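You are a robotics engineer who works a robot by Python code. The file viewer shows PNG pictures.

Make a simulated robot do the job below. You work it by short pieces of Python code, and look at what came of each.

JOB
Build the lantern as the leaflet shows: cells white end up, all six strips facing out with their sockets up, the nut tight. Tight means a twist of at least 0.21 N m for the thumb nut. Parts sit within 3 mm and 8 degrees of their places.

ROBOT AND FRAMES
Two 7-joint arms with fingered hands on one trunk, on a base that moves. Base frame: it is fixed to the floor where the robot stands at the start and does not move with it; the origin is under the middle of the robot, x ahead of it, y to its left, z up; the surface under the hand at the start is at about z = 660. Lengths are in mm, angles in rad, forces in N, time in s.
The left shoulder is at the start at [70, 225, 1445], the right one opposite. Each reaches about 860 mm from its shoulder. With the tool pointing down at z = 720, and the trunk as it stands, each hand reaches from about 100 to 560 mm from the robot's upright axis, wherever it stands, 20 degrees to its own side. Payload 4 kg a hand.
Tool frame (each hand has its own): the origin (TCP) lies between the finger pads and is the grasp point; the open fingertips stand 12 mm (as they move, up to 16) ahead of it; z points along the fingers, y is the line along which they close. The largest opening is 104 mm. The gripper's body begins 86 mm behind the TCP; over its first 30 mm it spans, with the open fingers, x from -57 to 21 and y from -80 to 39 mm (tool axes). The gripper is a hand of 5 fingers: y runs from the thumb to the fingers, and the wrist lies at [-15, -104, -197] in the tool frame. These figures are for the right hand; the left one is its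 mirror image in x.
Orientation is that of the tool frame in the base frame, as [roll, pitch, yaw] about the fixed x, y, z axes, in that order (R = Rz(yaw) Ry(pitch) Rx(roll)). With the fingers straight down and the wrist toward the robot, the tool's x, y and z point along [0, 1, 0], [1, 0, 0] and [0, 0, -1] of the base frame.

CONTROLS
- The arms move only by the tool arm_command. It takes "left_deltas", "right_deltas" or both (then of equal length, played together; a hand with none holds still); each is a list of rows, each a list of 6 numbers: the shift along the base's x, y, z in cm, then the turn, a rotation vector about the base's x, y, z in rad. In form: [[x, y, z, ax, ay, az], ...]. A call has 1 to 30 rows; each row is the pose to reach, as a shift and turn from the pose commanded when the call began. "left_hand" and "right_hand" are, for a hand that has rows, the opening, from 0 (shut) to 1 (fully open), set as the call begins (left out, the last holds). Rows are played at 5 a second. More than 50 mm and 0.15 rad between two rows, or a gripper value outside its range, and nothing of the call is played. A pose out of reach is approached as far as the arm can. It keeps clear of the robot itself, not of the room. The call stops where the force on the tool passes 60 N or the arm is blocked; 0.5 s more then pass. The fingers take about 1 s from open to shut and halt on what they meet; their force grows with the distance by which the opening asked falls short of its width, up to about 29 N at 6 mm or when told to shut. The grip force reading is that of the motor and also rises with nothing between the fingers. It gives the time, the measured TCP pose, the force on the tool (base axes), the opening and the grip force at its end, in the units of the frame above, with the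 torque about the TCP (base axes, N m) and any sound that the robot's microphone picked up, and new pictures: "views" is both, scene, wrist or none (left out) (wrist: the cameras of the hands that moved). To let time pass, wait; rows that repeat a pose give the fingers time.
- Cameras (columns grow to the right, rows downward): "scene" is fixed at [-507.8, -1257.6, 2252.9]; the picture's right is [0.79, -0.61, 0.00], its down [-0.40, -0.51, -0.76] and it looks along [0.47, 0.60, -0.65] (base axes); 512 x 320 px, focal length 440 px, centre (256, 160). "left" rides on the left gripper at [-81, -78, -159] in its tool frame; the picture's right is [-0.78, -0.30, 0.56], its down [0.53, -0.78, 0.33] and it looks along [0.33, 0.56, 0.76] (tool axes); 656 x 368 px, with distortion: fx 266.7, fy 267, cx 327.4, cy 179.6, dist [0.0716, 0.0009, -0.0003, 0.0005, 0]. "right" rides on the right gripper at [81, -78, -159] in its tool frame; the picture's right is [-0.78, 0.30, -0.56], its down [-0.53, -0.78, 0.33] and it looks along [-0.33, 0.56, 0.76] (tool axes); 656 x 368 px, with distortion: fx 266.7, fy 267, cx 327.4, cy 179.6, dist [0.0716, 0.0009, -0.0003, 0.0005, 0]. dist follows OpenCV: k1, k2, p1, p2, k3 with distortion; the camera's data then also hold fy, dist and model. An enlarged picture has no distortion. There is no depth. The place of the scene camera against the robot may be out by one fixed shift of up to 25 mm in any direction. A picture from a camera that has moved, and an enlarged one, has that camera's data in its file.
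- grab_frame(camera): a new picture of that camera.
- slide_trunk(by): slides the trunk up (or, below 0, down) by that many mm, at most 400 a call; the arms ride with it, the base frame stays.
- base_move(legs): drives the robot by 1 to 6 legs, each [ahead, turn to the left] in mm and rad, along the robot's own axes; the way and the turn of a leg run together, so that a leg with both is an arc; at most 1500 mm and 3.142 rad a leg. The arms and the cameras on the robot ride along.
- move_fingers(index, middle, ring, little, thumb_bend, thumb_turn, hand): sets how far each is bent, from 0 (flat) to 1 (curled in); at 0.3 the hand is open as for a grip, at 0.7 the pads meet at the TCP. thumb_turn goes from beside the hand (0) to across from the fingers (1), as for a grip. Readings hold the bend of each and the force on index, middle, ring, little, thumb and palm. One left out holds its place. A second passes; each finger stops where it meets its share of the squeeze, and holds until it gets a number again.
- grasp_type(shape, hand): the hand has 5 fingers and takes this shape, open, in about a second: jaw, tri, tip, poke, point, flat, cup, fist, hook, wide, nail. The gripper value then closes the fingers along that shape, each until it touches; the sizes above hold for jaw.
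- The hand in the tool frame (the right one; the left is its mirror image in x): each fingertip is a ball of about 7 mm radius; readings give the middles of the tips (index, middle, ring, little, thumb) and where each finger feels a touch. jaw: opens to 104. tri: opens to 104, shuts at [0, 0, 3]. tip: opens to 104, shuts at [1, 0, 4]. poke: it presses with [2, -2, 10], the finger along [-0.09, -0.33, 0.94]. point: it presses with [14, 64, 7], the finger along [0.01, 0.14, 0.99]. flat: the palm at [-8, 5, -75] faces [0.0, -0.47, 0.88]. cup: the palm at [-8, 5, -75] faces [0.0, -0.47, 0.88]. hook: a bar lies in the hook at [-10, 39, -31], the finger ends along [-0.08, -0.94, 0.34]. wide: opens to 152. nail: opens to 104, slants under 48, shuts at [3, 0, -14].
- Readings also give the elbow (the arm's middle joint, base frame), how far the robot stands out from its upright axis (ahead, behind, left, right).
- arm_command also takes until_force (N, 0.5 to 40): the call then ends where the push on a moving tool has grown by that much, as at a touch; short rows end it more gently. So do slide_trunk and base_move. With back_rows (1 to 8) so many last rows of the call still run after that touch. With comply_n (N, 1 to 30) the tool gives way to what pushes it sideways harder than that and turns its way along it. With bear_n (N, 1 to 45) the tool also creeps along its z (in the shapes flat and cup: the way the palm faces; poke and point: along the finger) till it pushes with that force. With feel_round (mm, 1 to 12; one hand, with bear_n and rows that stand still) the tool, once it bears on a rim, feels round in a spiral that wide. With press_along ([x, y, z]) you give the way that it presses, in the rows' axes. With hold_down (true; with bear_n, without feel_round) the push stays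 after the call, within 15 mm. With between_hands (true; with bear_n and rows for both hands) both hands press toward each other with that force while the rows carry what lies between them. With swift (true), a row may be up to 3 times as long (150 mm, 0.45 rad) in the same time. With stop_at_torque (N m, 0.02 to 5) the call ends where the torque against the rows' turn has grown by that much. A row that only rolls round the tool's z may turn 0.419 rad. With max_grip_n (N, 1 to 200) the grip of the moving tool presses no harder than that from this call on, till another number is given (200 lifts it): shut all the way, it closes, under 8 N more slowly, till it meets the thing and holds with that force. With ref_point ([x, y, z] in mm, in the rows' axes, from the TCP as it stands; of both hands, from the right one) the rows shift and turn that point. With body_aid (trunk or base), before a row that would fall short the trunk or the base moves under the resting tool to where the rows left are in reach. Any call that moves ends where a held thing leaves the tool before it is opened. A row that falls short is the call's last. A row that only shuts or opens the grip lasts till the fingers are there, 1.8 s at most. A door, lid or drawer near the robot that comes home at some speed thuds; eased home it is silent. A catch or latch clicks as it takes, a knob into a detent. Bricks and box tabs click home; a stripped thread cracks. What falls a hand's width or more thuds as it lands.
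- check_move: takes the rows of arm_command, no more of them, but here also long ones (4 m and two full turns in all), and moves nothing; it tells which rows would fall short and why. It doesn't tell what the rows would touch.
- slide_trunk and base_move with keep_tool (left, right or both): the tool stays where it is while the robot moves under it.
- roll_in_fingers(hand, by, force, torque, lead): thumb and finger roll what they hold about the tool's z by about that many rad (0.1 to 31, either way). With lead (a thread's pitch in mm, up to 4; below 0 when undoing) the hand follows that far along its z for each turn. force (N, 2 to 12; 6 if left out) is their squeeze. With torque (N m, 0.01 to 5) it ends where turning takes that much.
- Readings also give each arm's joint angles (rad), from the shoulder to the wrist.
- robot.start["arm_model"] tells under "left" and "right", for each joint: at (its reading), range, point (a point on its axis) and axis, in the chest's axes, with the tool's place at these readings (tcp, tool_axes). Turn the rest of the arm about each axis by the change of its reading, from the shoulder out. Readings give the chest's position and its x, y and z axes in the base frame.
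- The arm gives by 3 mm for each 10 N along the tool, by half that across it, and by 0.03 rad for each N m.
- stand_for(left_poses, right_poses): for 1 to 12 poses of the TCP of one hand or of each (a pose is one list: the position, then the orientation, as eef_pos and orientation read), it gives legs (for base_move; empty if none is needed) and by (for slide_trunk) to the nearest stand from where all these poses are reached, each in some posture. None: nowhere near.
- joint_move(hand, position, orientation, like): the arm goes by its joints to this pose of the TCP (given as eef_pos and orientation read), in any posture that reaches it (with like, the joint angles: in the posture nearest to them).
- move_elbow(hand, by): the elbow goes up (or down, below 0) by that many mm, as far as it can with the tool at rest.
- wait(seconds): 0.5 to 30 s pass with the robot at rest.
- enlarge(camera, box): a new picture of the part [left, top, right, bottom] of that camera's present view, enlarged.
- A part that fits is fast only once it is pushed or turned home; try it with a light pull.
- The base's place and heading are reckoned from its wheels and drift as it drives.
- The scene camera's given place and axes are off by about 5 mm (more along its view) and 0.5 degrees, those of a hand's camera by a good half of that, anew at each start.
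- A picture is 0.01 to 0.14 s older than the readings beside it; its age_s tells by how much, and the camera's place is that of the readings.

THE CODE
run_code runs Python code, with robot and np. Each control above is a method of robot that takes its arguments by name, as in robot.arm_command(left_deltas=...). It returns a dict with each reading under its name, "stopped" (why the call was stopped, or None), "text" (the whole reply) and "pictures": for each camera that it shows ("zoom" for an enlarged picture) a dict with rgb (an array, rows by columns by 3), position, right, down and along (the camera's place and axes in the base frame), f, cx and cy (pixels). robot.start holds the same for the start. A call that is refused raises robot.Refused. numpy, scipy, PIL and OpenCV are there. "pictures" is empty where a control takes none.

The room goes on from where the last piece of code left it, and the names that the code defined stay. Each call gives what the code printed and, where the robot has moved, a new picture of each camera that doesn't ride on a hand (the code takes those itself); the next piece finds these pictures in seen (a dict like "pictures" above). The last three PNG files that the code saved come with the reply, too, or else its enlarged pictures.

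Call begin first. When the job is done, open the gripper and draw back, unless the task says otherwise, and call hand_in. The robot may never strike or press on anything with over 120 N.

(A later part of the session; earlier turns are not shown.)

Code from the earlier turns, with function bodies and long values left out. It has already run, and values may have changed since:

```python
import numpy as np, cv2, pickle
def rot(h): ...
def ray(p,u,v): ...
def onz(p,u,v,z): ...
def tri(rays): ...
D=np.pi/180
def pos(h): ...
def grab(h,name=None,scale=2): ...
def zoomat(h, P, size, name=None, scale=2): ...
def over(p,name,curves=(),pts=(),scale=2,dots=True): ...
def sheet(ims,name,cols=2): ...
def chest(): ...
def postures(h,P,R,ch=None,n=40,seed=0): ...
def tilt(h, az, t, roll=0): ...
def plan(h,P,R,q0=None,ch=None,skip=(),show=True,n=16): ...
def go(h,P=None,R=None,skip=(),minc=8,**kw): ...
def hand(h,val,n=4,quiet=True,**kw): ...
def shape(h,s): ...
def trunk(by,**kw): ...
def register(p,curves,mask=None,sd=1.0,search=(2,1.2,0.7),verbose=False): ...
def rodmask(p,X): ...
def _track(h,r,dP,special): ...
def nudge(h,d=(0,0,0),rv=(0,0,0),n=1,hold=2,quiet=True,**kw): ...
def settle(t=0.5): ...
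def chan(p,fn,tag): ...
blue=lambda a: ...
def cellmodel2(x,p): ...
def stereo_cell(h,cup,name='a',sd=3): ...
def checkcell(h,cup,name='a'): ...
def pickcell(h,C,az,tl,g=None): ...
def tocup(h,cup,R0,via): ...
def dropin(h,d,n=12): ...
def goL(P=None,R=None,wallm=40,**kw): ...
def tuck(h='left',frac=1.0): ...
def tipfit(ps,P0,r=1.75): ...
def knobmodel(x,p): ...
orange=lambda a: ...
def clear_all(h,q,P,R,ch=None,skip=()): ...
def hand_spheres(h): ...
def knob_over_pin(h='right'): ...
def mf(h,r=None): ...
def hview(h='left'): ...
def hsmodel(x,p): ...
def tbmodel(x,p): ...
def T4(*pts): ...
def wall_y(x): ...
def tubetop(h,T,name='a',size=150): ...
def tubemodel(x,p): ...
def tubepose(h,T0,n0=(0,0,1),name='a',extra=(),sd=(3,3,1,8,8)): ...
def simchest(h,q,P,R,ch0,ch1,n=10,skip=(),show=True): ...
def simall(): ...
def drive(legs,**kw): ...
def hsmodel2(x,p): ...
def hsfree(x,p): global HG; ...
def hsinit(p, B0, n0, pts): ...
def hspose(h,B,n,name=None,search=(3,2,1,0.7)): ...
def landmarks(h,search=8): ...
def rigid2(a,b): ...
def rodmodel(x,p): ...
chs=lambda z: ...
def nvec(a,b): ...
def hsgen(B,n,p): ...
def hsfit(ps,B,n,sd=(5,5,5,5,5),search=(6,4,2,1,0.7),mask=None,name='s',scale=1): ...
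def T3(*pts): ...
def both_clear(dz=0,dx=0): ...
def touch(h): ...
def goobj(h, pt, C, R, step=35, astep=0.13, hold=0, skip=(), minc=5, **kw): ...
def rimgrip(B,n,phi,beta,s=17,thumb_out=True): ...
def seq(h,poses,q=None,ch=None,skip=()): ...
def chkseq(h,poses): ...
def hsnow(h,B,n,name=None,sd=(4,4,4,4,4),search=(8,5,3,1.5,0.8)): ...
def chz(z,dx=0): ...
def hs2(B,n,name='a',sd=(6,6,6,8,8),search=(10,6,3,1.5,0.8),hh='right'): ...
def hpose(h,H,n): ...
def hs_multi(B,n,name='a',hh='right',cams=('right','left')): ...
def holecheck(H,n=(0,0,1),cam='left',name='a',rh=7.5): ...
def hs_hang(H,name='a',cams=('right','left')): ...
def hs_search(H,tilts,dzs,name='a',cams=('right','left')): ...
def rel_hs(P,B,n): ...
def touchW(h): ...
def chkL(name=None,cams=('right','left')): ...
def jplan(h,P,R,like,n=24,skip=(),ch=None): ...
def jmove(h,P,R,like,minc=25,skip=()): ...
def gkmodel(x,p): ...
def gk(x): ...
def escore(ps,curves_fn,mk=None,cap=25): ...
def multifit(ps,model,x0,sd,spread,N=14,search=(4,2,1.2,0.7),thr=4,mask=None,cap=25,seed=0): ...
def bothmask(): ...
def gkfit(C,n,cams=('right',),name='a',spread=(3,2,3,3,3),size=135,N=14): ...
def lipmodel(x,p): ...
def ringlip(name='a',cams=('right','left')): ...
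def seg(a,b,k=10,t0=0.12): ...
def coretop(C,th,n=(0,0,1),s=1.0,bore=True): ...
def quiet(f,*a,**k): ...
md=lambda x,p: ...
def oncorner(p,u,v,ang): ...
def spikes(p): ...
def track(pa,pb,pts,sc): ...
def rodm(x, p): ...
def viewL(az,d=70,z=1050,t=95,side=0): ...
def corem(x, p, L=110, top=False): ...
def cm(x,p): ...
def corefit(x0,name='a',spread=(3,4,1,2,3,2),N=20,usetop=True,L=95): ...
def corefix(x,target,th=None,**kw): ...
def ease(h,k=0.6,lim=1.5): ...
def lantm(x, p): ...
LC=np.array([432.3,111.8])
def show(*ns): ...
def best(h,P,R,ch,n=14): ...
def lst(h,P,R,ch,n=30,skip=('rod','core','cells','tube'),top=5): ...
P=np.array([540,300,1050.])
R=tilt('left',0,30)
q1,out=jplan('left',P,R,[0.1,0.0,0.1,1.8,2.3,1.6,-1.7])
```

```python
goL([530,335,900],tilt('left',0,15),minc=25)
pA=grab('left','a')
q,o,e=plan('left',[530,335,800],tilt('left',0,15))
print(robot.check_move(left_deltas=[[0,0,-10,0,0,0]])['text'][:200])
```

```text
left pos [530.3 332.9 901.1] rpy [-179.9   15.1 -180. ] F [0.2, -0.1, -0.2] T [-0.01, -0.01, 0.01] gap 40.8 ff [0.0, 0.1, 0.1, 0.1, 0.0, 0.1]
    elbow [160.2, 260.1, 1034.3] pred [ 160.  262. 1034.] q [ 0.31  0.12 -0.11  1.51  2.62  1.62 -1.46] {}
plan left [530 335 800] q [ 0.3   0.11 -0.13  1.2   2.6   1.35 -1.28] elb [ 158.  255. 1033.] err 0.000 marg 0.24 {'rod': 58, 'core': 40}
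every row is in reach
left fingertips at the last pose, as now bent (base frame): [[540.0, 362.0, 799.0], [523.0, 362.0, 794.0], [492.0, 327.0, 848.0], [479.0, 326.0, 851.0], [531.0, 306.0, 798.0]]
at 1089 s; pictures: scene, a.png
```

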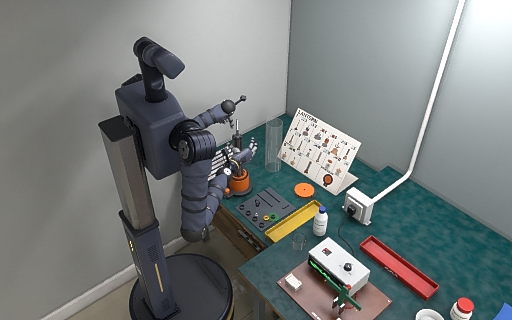

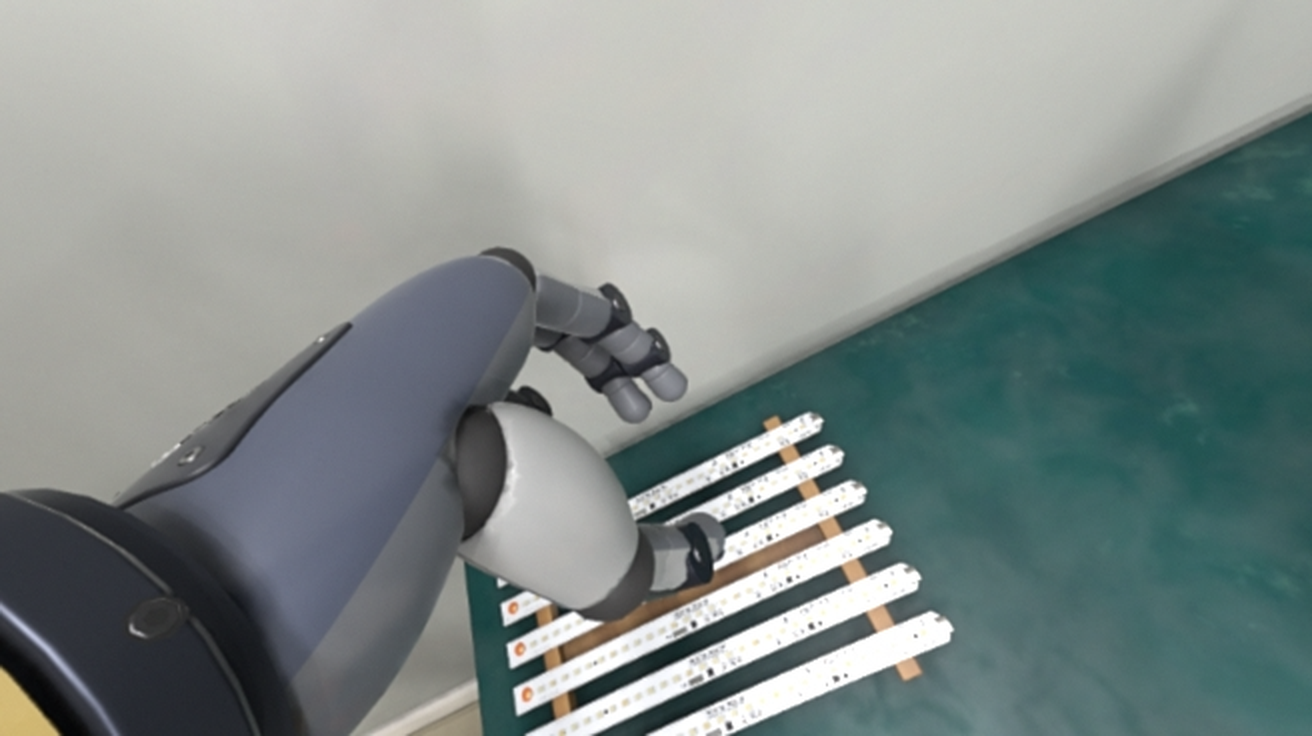

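```python
A1=zoomat('left',np.array([600,320,685.]),230,'a'); A2=zoomat('left',np.array([340,300,685.]),200,'b')
goL([540,335,800],tilt('left',0,5),minc=25)
B0=grab('left','c')
```

```text
left pos [538.9 333.6 801.3] rpy [ 179.9    4.8 -179.9] F [-0.6, -0.3, -0.7] T [0.01, -0.01, -0.02] gap 40.8 ff [0.0, 0.1, 0.1, 0.1, 0.0, 0.1]
    elbow [203.6, 250.2, 1054.4] pred [ 204.  250. 1052.] q [ 0.45  0.09 -0.14  1.02  2.63  1.46 -1.38] {}
at 1090 s; pictures: scene, a.png, b.png, c.png
```

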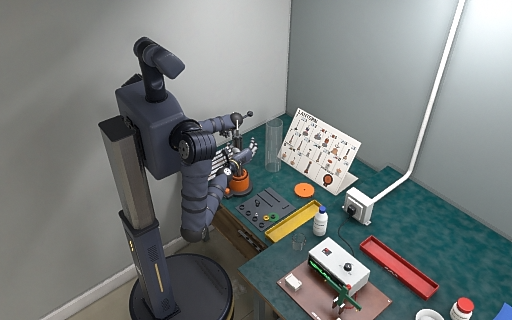

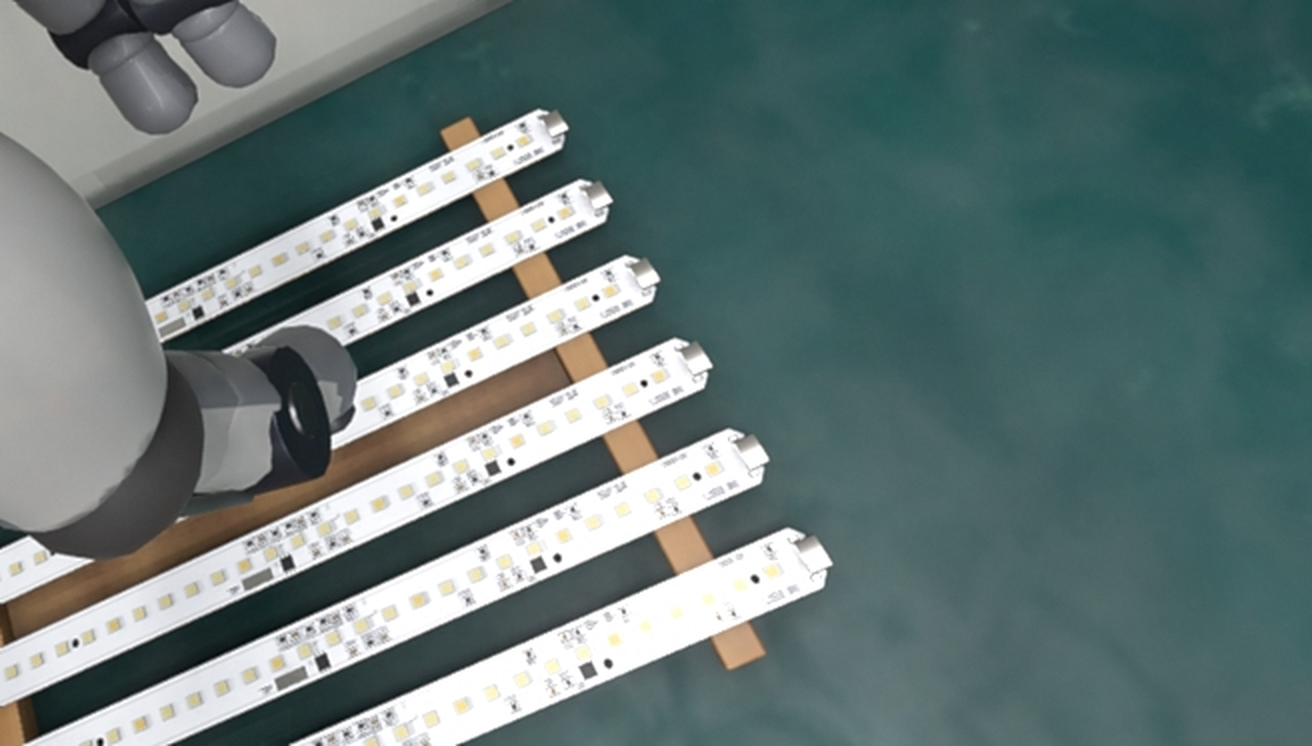

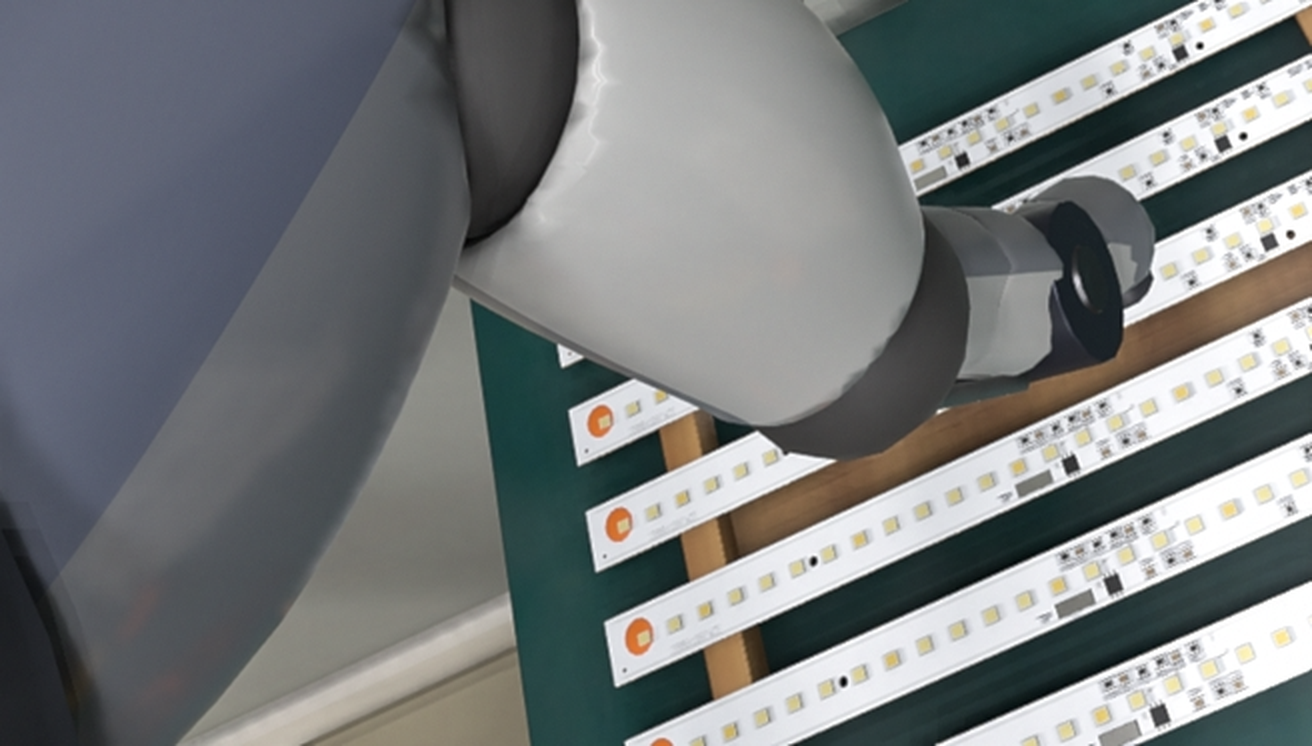

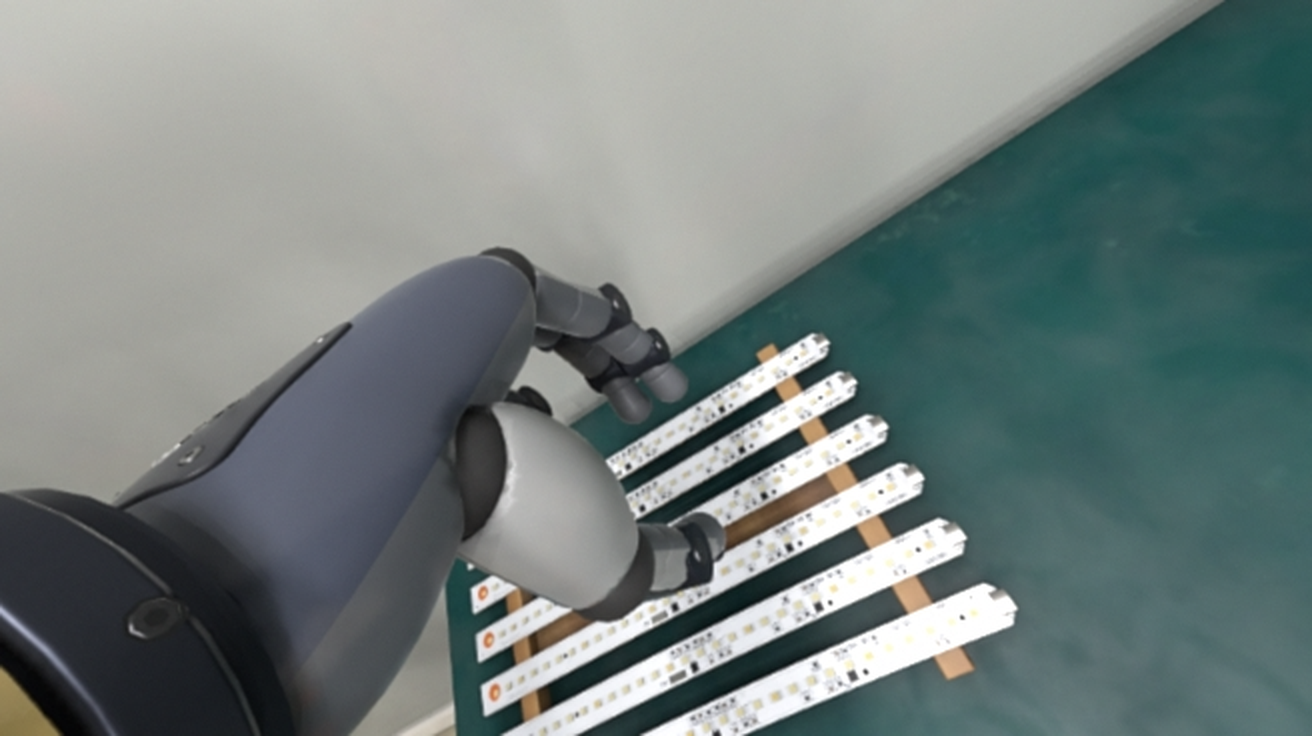

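```python
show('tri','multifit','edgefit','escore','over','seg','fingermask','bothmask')
B1=zoomat('left',np.array([590,310,685.]),190,'a'); B2=zoomat('left',np.array([340,300,685.]),200)
grab('right','b')
B3=zoomat('left',np.array([600,260,685.]),50,'c')
```

```text
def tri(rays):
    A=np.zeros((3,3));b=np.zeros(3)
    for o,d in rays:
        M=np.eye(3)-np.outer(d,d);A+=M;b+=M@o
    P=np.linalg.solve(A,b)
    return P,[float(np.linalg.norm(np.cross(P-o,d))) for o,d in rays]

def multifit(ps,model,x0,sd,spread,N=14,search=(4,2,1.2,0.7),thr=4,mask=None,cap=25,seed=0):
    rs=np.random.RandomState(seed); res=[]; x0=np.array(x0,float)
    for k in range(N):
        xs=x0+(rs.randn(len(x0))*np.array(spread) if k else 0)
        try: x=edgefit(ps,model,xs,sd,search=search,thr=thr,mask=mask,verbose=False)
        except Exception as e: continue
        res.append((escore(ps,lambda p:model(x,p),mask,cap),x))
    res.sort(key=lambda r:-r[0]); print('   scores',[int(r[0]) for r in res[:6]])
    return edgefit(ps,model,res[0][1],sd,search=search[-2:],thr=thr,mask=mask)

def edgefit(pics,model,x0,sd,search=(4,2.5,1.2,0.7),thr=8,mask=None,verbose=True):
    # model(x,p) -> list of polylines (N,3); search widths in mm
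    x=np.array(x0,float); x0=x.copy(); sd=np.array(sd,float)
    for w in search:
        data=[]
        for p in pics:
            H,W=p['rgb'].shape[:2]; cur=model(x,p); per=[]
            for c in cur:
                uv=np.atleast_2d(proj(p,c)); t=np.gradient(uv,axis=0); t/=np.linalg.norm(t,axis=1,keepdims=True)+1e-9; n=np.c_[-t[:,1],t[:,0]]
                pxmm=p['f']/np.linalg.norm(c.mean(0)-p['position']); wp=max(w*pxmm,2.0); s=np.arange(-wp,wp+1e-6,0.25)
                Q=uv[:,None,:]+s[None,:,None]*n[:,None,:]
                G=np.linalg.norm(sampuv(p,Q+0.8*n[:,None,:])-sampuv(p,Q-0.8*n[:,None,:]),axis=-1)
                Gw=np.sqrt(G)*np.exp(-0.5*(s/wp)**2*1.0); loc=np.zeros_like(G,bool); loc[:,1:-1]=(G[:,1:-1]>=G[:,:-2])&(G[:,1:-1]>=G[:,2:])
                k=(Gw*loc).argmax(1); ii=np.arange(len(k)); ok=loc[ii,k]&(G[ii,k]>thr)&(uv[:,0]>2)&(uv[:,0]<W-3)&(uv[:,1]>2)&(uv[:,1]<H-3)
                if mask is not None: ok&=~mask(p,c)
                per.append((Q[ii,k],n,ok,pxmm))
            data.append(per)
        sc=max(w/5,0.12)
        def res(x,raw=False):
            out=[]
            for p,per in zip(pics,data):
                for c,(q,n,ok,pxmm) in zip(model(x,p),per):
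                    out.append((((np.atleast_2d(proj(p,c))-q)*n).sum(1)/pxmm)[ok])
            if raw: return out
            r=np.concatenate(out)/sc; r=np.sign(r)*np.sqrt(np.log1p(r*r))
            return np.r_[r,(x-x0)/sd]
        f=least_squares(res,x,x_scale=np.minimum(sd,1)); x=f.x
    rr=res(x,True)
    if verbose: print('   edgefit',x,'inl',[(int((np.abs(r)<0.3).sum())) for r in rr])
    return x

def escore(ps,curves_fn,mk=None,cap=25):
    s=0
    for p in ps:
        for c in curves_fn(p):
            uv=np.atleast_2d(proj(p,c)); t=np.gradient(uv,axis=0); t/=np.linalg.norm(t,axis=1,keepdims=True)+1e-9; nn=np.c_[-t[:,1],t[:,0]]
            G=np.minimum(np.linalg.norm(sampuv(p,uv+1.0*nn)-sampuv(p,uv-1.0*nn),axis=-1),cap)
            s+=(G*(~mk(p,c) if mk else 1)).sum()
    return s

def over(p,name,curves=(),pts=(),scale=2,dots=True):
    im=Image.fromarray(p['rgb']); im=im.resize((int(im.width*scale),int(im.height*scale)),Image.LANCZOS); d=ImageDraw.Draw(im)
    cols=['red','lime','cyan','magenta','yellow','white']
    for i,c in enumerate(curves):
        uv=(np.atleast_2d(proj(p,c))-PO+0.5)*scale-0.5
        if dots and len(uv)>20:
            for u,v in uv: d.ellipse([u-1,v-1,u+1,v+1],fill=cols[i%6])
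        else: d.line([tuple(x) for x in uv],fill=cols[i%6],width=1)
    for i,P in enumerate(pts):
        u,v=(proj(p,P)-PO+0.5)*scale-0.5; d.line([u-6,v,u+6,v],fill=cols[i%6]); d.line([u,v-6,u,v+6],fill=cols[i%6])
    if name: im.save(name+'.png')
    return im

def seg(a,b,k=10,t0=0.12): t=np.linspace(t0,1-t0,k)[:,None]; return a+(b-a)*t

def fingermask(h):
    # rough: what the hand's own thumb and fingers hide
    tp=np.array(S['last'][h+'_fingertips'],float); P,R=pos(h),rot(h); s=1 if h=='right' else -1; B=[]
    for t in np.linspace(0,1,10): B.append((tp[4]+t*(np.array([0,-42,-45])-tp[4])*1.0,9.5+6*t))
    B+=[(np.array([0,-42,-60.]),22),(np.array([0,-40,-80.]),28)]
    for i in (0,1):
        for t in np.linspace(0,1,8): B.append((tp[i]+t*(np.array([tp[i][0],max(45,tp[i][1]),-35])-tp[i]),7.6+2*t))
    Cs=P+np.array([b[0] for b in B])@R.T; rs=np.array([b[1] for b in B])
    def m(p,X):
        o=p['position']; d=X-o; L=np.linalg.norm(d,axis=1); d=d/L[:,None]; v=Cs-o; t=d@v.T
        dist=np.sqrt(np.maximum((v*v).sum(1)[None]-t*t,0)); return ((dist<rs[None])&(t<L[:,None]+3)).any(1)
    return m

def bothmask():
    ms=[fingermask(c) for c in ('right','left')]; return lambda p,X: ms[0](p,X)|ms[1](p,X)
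at 1090 s; pictures: a.png, b.png, c.png
```

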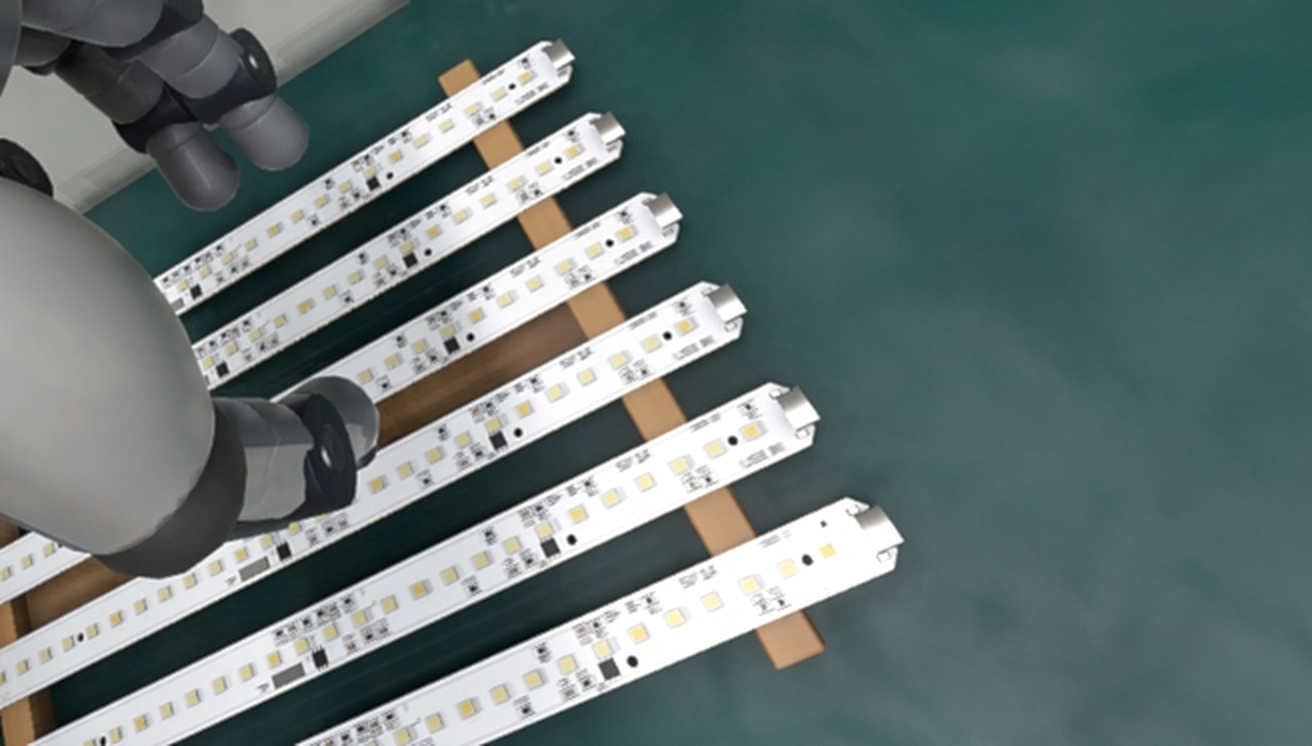

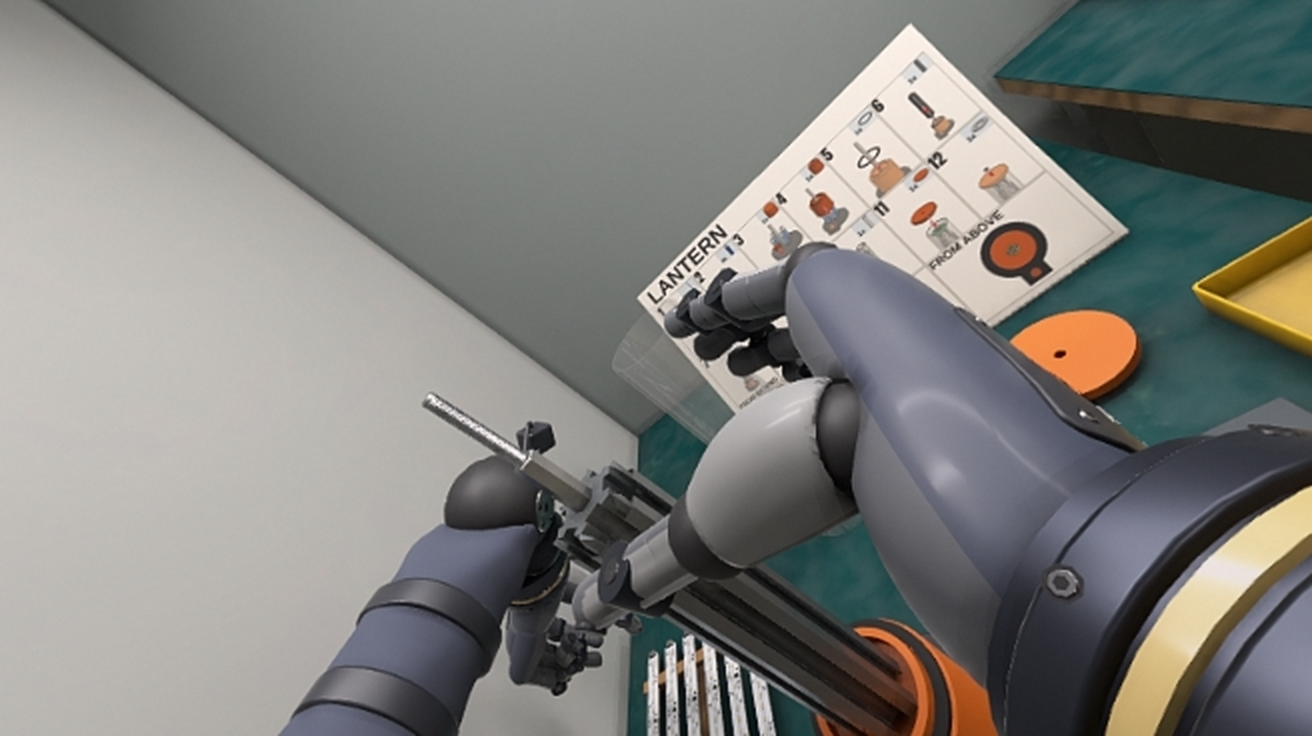

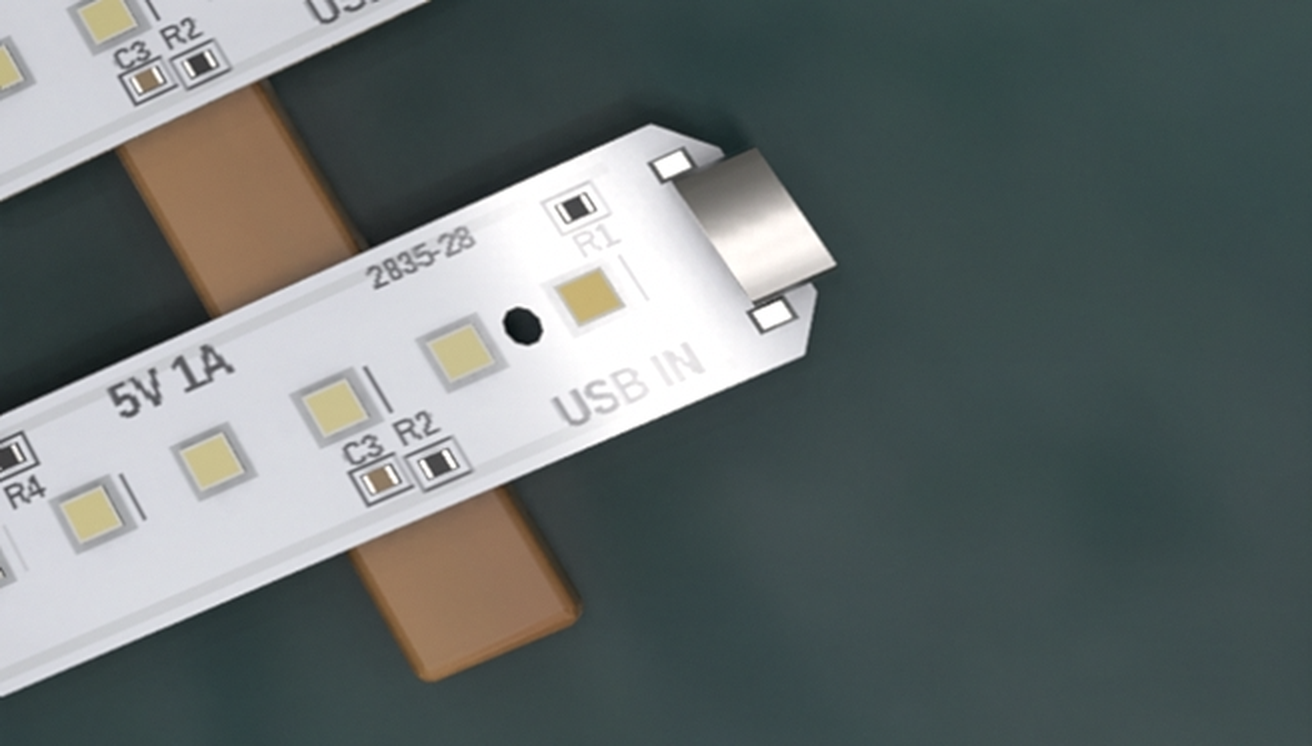

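```python
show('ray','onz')
goL([470,345,800],tilt('left',0,15),minc=25)
C1=zoomat('left',np.array([590,310,685.]),190,'a'); C2=zoomat('left',np.array([350,300,685.]),190,'b')
hA=[(510,147),(551,219),(596,297),(644,383),(697,476),(754,579)]; hB=[(512,86),(558,160),(609,243),(667,336),(733,441),(807,560)]
for a,b in zip(hA,hB): print(tri([ray(A1,a[0]/2,a[1]/2),ray(B1,b[0]/2,b[1]/2)]))
```

```text
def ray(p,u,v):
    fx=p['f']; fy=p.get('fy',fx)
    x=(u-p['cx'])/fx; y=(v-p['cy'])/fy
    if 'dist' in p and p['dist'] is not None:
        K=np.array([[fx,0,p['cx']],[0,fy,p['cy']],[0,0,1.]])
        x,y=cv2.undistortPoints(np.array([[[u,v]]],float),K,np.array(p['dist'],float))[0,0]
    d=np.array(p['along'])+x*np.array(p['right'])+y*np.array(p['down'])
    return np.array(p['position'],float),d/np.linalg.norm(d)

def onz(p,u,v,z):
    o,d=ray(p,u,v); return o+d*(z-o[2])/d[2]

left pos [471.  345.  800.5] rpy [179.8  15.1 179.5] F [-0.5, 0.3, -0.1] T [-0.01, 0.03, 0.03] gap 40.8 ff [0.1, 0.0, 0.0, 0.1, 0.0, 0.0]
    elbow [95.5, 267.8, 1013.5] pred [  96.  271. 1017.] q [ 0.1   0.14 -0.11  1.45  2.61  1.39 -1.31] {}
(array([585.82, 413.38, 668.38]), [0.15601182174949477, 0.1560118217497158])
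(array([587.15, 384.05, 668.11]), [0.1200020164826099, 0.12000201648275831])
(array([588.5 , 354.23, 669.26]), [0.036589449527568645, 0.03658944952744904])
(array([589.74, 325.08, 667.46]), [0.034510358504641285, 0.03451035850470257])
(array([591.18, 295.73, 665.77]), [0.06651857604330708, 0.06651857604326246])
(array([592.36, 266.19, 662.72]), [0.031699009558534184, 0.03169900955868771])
at 1091 s; pictures: scene, a.png, b.png
```

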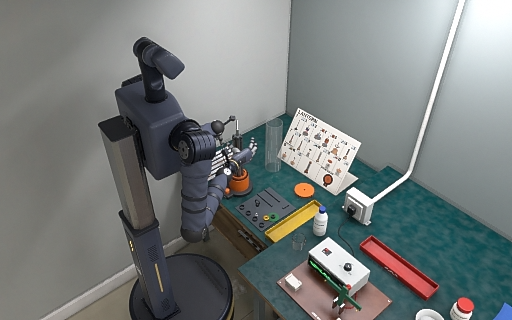

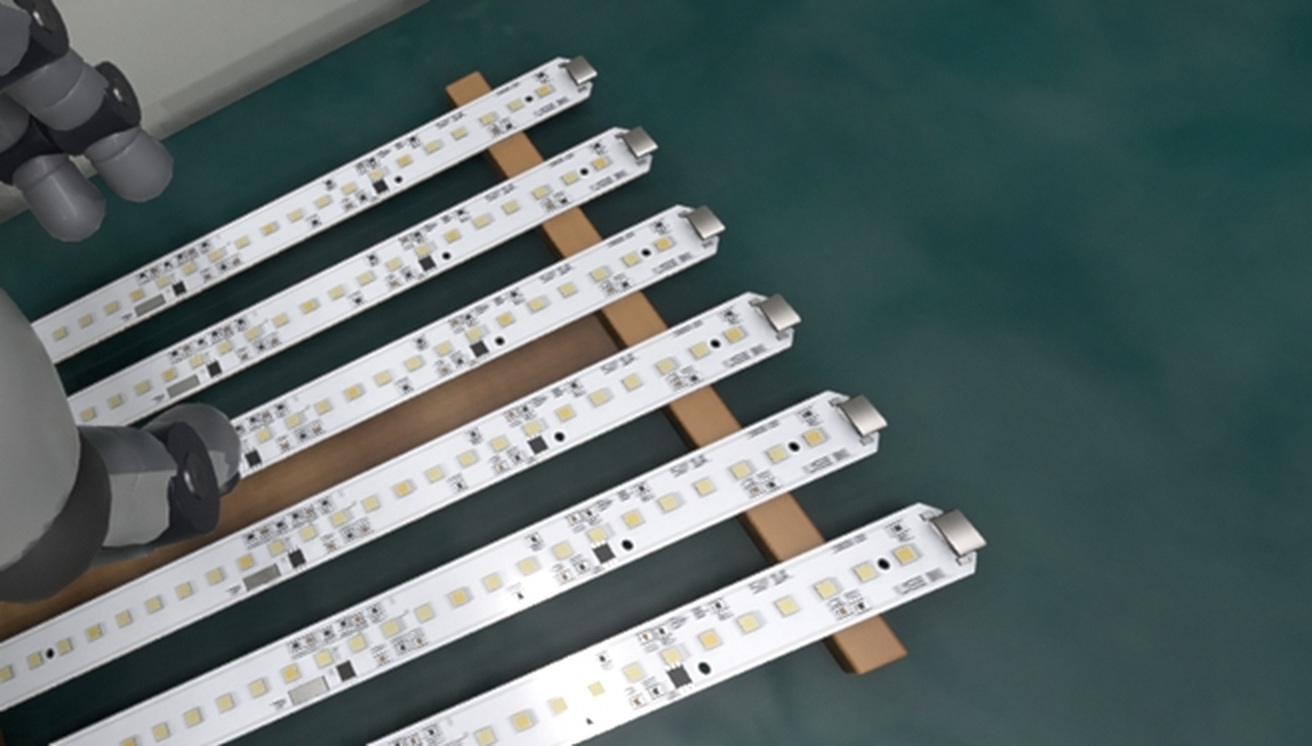

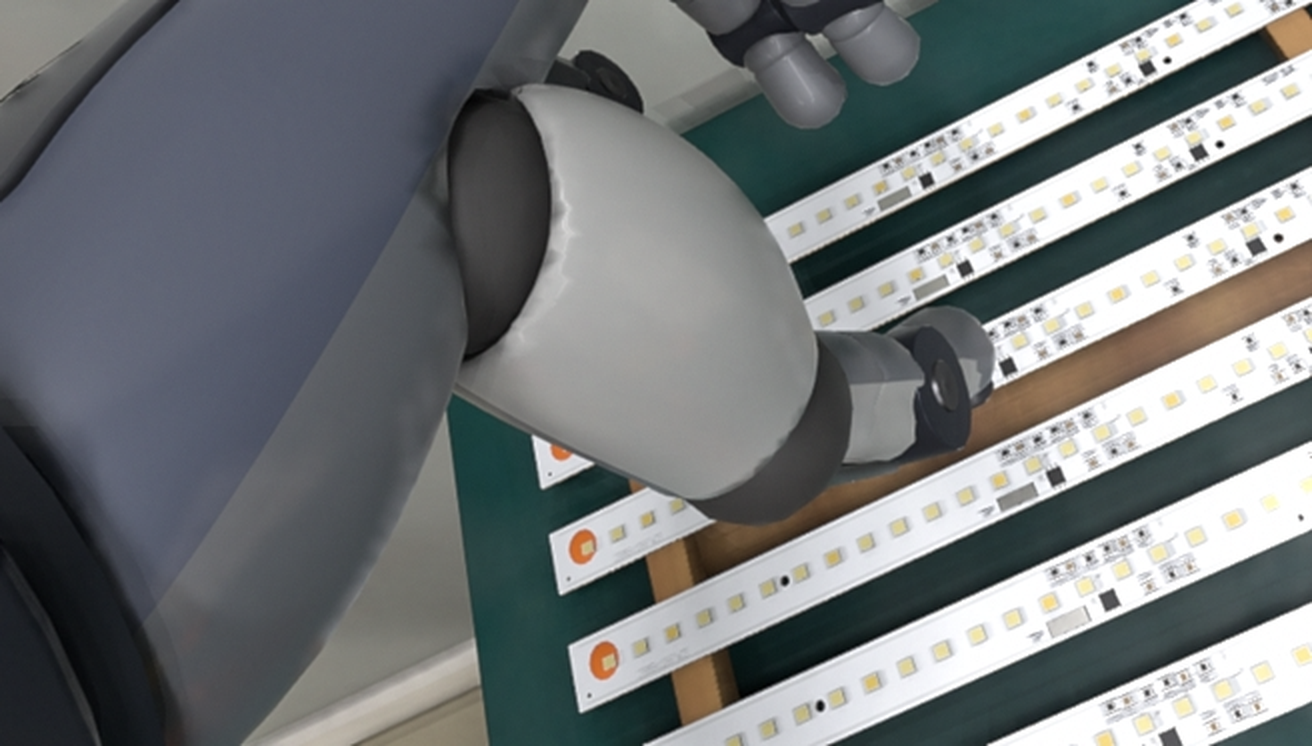

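```python
hC=[(528,99),(584,171),(646,253),(715,343),(794,447),(884,564)]
HO=[]
for a,b,c in zip(hA,hB,hC):
    P_,e=tri([ray(A1,a[0]/2,a[1]/2),ray(B1,b[0]/2,b[1]/2),ray(C1,c[0]/2,c[1]/2)]); HO.append(P_); print(P_,np.round(e,2))
def rackm(x,p):
    # x: hole0 xy (first strip, nearest to lantern), z, yaw, pitch, halfwidth, length from hole to foot, hole to top
    u=np.array([np.cos(x[3]*D),np.sin(x[3]*D),0]); v=np.array([-u[1],u[0],0]); out=[]
    for k in range(6):
        c=np.array(x[:3])+v*x[4]*k; f=lambda a,w: c+u*a+v*w
        for s in (-1,1): out+=[seg(f(-x[6],s*x[5]),f(-130,s*x[5]),14,0.02),seg(f(-130,s*x[5]),f(10,s*x[5]),14,0.02)]
        out.append(seg(f(-x[6],-x[5]),f(-x[6],x[5]),6))
    return out
print(onz(C2,570/2,645/2,676),onz(C2,580/2,712/2,676))
```

```text
[585.96 411.4  671.36] [0.81 0.5  1.18]
[587.27 381.97 672.11] [0.84 0.48 1.17]
[588.54 352.74 672.05] [0.85 0.52 1.34]
[589.75 323.6  672.21] [0.73 0.49 1.08]
[591.13 294.46 671.67] [0.85 0.55 1.26]
[592.25 265.36 672.37] [0.86 0.74 1.23]
[325.65 318.55 676.  ] [325.89 302.75 676.  ]
at 1091 s; pictures: none, as the robot has not moved
```

```python
x=multifit([A1,A2,B1,B2,C1,C2],rackm,[592.3,265.4,672,2.5,29.2,8,272],[3,3,3,2,1,2,10],[0.5,0.5,1,0.3,0.1,0.3,3],N=6,search=(3,1.5,0.8),thr=15)
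RACK=x
sheet([over(q,None,rackm(x,q),scale=1.4) for q in (C1,C2)],'a')
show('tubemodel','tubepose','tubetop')
goL([470,335,1030],tilt('left',0,35),minc=25)
for cz,bx in ((1200,-30),(1150,-30)):
    ch=(np.array([bx,0,cz]),np.eye(3))
    for az in (70,80,90):
        R=tilt('right',az,85); print(cz,az); lst('right',np.array([675.5,131.5,860])-R[:,2]*10,R,ch,n=14,skip=('tube',),top=3)
```

```text
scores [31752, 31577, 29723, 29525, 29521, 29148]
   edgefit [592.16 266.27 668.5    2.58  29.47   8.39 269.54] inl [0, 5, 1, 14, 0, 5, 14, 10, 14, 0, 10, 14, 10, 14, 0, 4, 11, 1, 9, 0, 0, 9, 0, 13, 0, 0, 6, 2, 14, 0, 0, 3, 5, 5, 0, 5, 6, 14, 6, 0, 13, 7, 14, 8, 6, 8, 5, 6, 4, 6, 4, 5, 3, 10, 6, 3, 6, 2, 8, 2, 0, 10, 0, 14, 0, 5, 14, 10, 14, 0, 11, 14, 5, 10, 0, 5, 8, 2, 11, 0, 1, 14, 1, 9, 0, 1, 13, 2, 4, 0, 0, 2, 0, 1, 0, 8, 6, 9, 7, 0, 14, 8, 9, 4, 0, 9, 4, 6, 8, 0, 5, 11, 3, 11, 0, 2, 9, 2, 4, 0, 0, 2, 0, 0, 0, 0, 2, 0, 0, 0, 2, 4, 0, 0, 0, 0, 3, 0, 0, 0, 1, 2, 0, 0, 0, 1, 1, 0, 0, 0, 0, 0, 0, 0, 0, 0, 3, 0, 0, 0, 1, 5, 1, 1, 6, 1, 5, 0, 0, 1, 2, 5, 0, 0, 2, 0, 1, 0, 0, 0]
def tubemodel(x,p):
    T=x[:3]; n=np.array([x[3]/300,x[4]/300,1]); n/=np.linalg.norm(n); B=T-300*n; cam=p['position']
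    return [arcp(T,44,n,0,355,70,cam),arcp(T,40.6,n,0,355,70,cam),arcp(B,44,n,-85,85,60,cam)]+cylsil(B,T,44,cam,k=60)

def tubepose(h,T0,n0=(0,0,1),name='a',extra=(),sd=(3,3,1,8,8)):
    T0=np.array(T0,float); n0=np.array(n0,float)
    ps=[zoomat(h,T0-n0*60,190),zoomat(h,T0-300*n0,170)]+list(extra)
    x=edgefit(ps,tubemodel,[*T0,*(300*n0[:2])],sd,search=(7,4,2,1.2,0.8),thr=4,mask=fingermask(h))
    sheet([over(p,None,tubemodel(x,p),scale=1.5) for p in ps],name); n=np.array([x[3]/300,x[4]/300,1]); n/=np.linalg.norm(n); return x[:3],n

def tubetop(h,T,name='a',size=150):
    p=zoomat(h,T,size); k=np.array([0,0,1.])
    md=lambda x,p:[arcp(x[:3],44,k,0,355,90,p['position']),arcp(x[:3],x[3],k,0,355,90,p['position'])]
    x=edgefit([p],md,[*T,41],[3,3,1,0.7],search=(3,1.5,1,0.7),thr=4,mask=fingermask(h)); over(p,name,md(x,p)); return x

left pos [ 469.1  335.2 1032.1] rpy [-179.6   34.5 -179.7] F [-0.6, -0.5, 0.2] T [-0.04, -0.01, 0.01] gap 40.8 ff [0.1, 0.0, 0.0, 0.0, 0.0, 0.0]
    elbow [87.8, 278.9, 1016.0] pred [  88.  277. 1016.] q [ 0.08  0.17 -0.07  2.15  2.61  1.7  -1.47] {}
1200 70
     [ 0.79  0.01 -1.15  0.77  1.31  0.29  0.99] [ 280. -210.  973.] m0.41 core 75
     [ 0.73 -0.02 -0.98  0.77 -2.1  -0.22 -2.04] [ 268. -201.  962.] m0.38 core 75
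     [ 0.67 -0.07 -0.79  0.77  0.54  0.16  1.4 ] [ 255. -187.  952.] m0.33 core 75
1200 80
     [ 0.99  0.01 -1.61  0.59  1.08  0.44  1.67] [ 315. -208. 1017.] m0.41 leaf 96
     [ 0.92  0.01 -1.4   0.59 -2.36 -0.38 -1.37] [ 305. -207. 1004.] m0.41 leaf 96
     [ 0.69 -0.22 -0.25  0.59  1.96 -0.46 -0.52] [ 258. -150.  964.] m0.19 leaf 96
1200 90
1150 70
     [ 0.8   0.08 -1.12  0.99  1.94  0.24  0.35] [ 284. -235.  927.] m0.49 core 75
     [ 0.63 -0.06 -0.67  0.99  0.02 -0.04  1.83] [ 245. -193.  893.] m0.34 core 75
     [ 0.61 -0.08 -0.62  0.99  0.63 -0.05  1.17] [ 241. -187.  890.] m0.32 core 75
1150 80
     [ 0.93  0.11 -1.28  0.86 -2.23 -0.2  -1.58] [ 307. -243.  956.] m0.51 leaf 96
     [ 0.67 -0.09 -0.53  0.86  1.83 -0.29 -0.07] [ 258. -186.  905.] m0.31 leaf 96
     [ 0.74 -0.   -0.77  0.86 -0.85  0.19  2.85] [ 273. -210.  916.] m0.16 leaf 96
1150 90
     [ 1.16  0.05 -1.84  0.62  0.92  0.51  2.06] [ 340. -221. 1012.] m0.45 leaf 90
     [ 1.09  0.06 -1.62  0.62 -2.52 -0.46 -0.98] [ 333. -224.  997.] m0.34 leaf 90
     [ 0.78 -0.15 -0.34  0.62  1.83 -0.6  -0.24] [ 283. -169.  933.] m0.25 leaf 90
at 1093 s; pictures: scene, a.png
```

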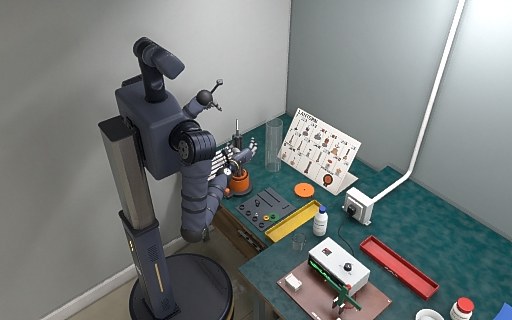

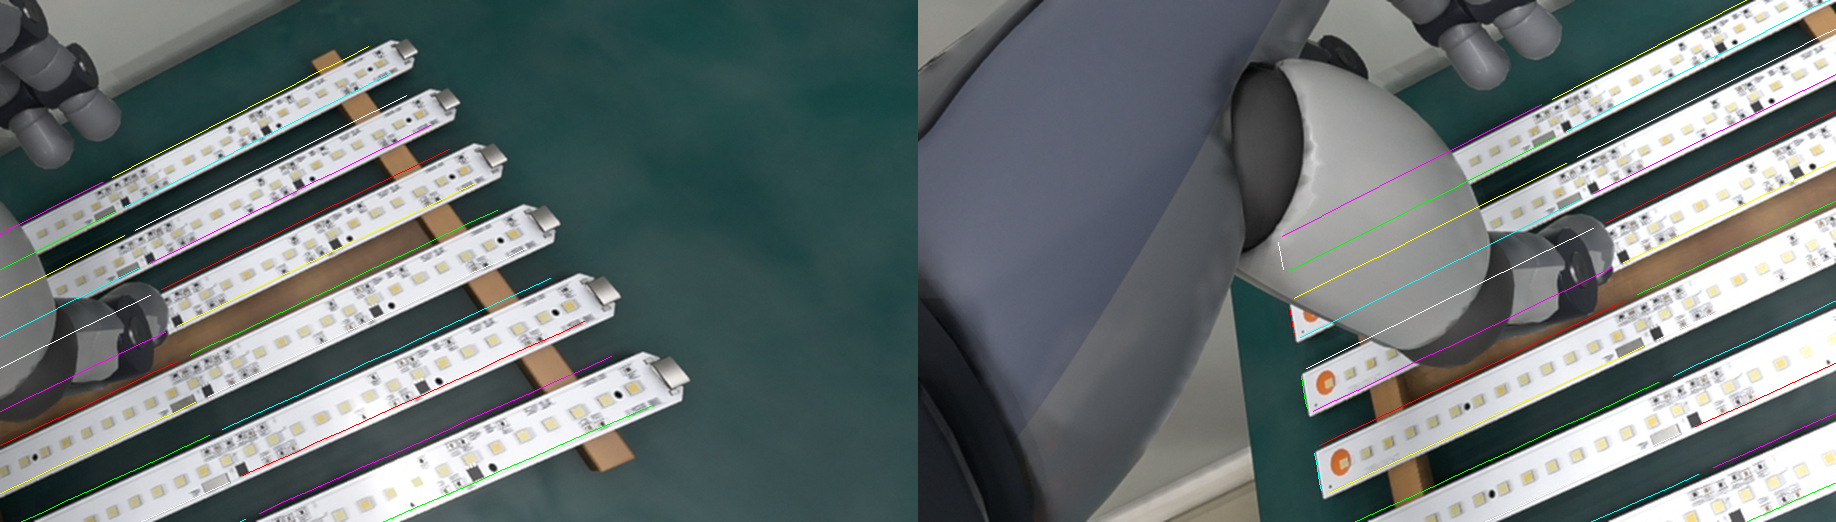

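```python
h='right'
TB=np.array([675.5,131.5])
ch=chz(1200); both_clear(-140)
def uaz(a): return np.array([np.cos(a*D),np.sin(a*D),0])
for az,t in ((70,65),(75,60),(60,60)):
    R=tilt('right',az,t); print(az,t)
    Pg=np.r_[TB,865]-uaz(az)*10
    q=seq('right',[(pos(h)+[10,-60,-140],rot(h)),(np.array([560,-30,900.]),tilt('right',65,70)),(Pg-uaz(az)*90,R)],ch=ch)
    q=seq('right',[(Pg,R),(np.array([650,0,875.])-uaz(55)*10,tilt('right',55,t))],q=q,ch=ch,skip=('tube',))
```

```text
left {'rod': 85, 'core': 72, 'wall': 85} [array([ 88., 279., 876.]), array([ 345.,  232., 1045.])]
right {'rod': 83, 'core': 63} [array([ -39., -275.,  882.]), array([216., -98., 881.])]
70 65
plan right [406.39 -25.78 887.58] q [-0.3   0.33 -0.49  2.02 -0.95 -0.11  2.57] elb [ -37. -322.  893.] err 0.000 marg 0.44 {'core': 63}
plan right [560. -30. 900.] q [ 0.5   0.59 -0.98  1.8  -0.21 -0.55  2.36] elb [ 185. -396.  957.] err 0.000 marg 0.43 {}
plan right [641.3   37.53 865.  ] q [ 0.78  0.35 -1.16  1.33 -0.05 -0.4   2.26] elb [ 267. -322.  980.] err 0.000 marg 0.64 {'tube': 56}
plan right [672.08 122.1  865.  ] q [ 0.85  0.07 -1.15  1.01 -0.11 -0.36  2.26] elb [ 293. -231.  987.] err 0.000 marg 0.47 {'core': 67}
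plan right [644.26  -8.19 875.  ] q [ 0.63  0.34 -0.99  1.47 -0.26 -0.67  2.35] elb [ 236. -322.  952.] err 0.000 marg 0.47 {'core': 67}
75 60
plan right [406.39 -25.78 887.58] q [-0.3   0.33 -0.49  2.02 -0.95 -0.11  2.57] elb [ -37. -322.  893.] err 0.000 marg 0.44 {'core': 63}
plan right [560. -30. 900.] q [ 0.5   0.59 -0.98  1.8  -0.21 -0.55  2.36] elb [ 185. -396.  957.] err 0.000 marg 0.43 {}
plan right [649.62  34.91 865.  ] q [ 0.94  0.38 -1.34  1.27  0.18 -0.35  2.15] elb [ 295. -331. 1018.] err 0.000 marg 0.64 {'tube': 56}
plan right [672.91 121.84 865.  ] q [ 0.98  0.1  -1.34  0.99  0.16 -0.34  2.15] elb [ 317. -242. 1021.] err 0.000 marg 0.51 {}
plan right [644.26  -8.19 875.  ] q [ 0.74  0.38 -1.1   1.49 -0.15 -0.77  2.34] elb [ 256. -331.  974.] err 0.000 marg 0.51 {}
60 60
plan right [406.39 -25.78 887.58] q [-0.3   0.33 -0.49  2.02 -0.95 -0.11  2.57] elb [ -37. -322.  893.] err 0.000 marg 0.44 {'core': 63}
plan right [560. -30. 900.] q [ 0.5   0.59 -0.98  1.8  -0.21 -0.55  2.36] elb [ 185. -396.  957.] err 0.000 marg 0.43 {}
plan right [625.5  44.9 865. ] q [ 0.69  0.28 -1.08  1.45 -0.17 -0.73  2.26] elb [ 252. -300.  958.] err 0.000 marg 0.64 {'tube': 56}
plan right [670.5  122.84 865.  ] q [ 0.81  0.   -1.09  1.07 -0.22 -0.65  2.28] elb [ 285. -210.  978.] err 0.000 marg 0.40 {'rod': 46, 'core': 26}
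plan right [644.26  -8.19 875.  ] q [ 0.69  0.35 -1.04  1.49 -0.15 -0.76  2.27] elb [ 248. -325.  964.] err 0.000 marg 0.40 {'rod': 46, 'core': 26}
at 1093 s; pictures: none, as the robot has not moved
```

```python
go('right',pos('right')+[10,-60,0],rot('right'),quiet=True)
r=trunk(-140)
az,t=70,68; R=tilt('right',az,t); Pg=np.r_[TB,865]-uaz(az)*5
go('right',[560,-30,900.],tilt('right',65,70),minc=30)
go('right',Pg-uaz(az)*95,R,minc=30)
hand('right',1.0,4,max_grip_n=12)
grab('right','b'); grab('left','c')
T_,n_=tubepose('right',[*TB,960.5],name='a'); print(T_,n_)
```

```text
left pos [470.3 336.  892. ] rpy [-179.7   34.7 -179.8] F [0.1, 0.6, 0.1] T [-0.03, 0.0, -0.02] gap 40.8 ff [0.0, 0.0, 0.1, 0.0, 0.0, 0.1]
right pos [406.7 -25.5 890.9] rpy [144.3 -84.8  99.5] F [1.0, 0.1, 0.6] T [0.02, -0.03, -0.02] gap 95.6 ff [0.0, 0.1, 0.0, 0.1, 0.1, 0.2]
   chest [-29.6, 0.0, 1201.9] [-695.0, 245.0]
right pos [559.6 -30.8 897.5] rpy [-179.5  -70.2   64.5] F [0.0, 0.2, 0.0] T [0.0, -0.01, 0.0] gap 95.6 ff [0.0, 0.0, 0.0, 0.1, 0.0, 0.0]
    elbow [179.8, -393.0, 957.5] pred [ 185. -396.  959.] q [ 0.49  0.59 -0.96  1.79 -0.21 -0.54  2.35] {}
right pos [640.7  36.3 866.5] rpy [179.2 -68.2  70.8] F [-0.8, 0.3, 0.5] T [0.01, 0.03, 0.04] gap 95.6 ff [0.0, 0.0, 0.0, 0.0, 0.1, 0.0]
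    elbow [259.0, -320.1, 970.5] pred [ 257. -317.  971.] q [ 0.73  0.34 -1.09  1.32 -0.11 -0.34  2.28] {}
   edgefit [677.87 134.08 958.16   0.57   1.27] inl [47, 56, 0, 15, 37, 0, 0, 28, 0, 24]
[677.87 134.08 958.16] [0. 0. 1.]
at 1101 s; pictures: scene, b.png, c.png, a.png
```

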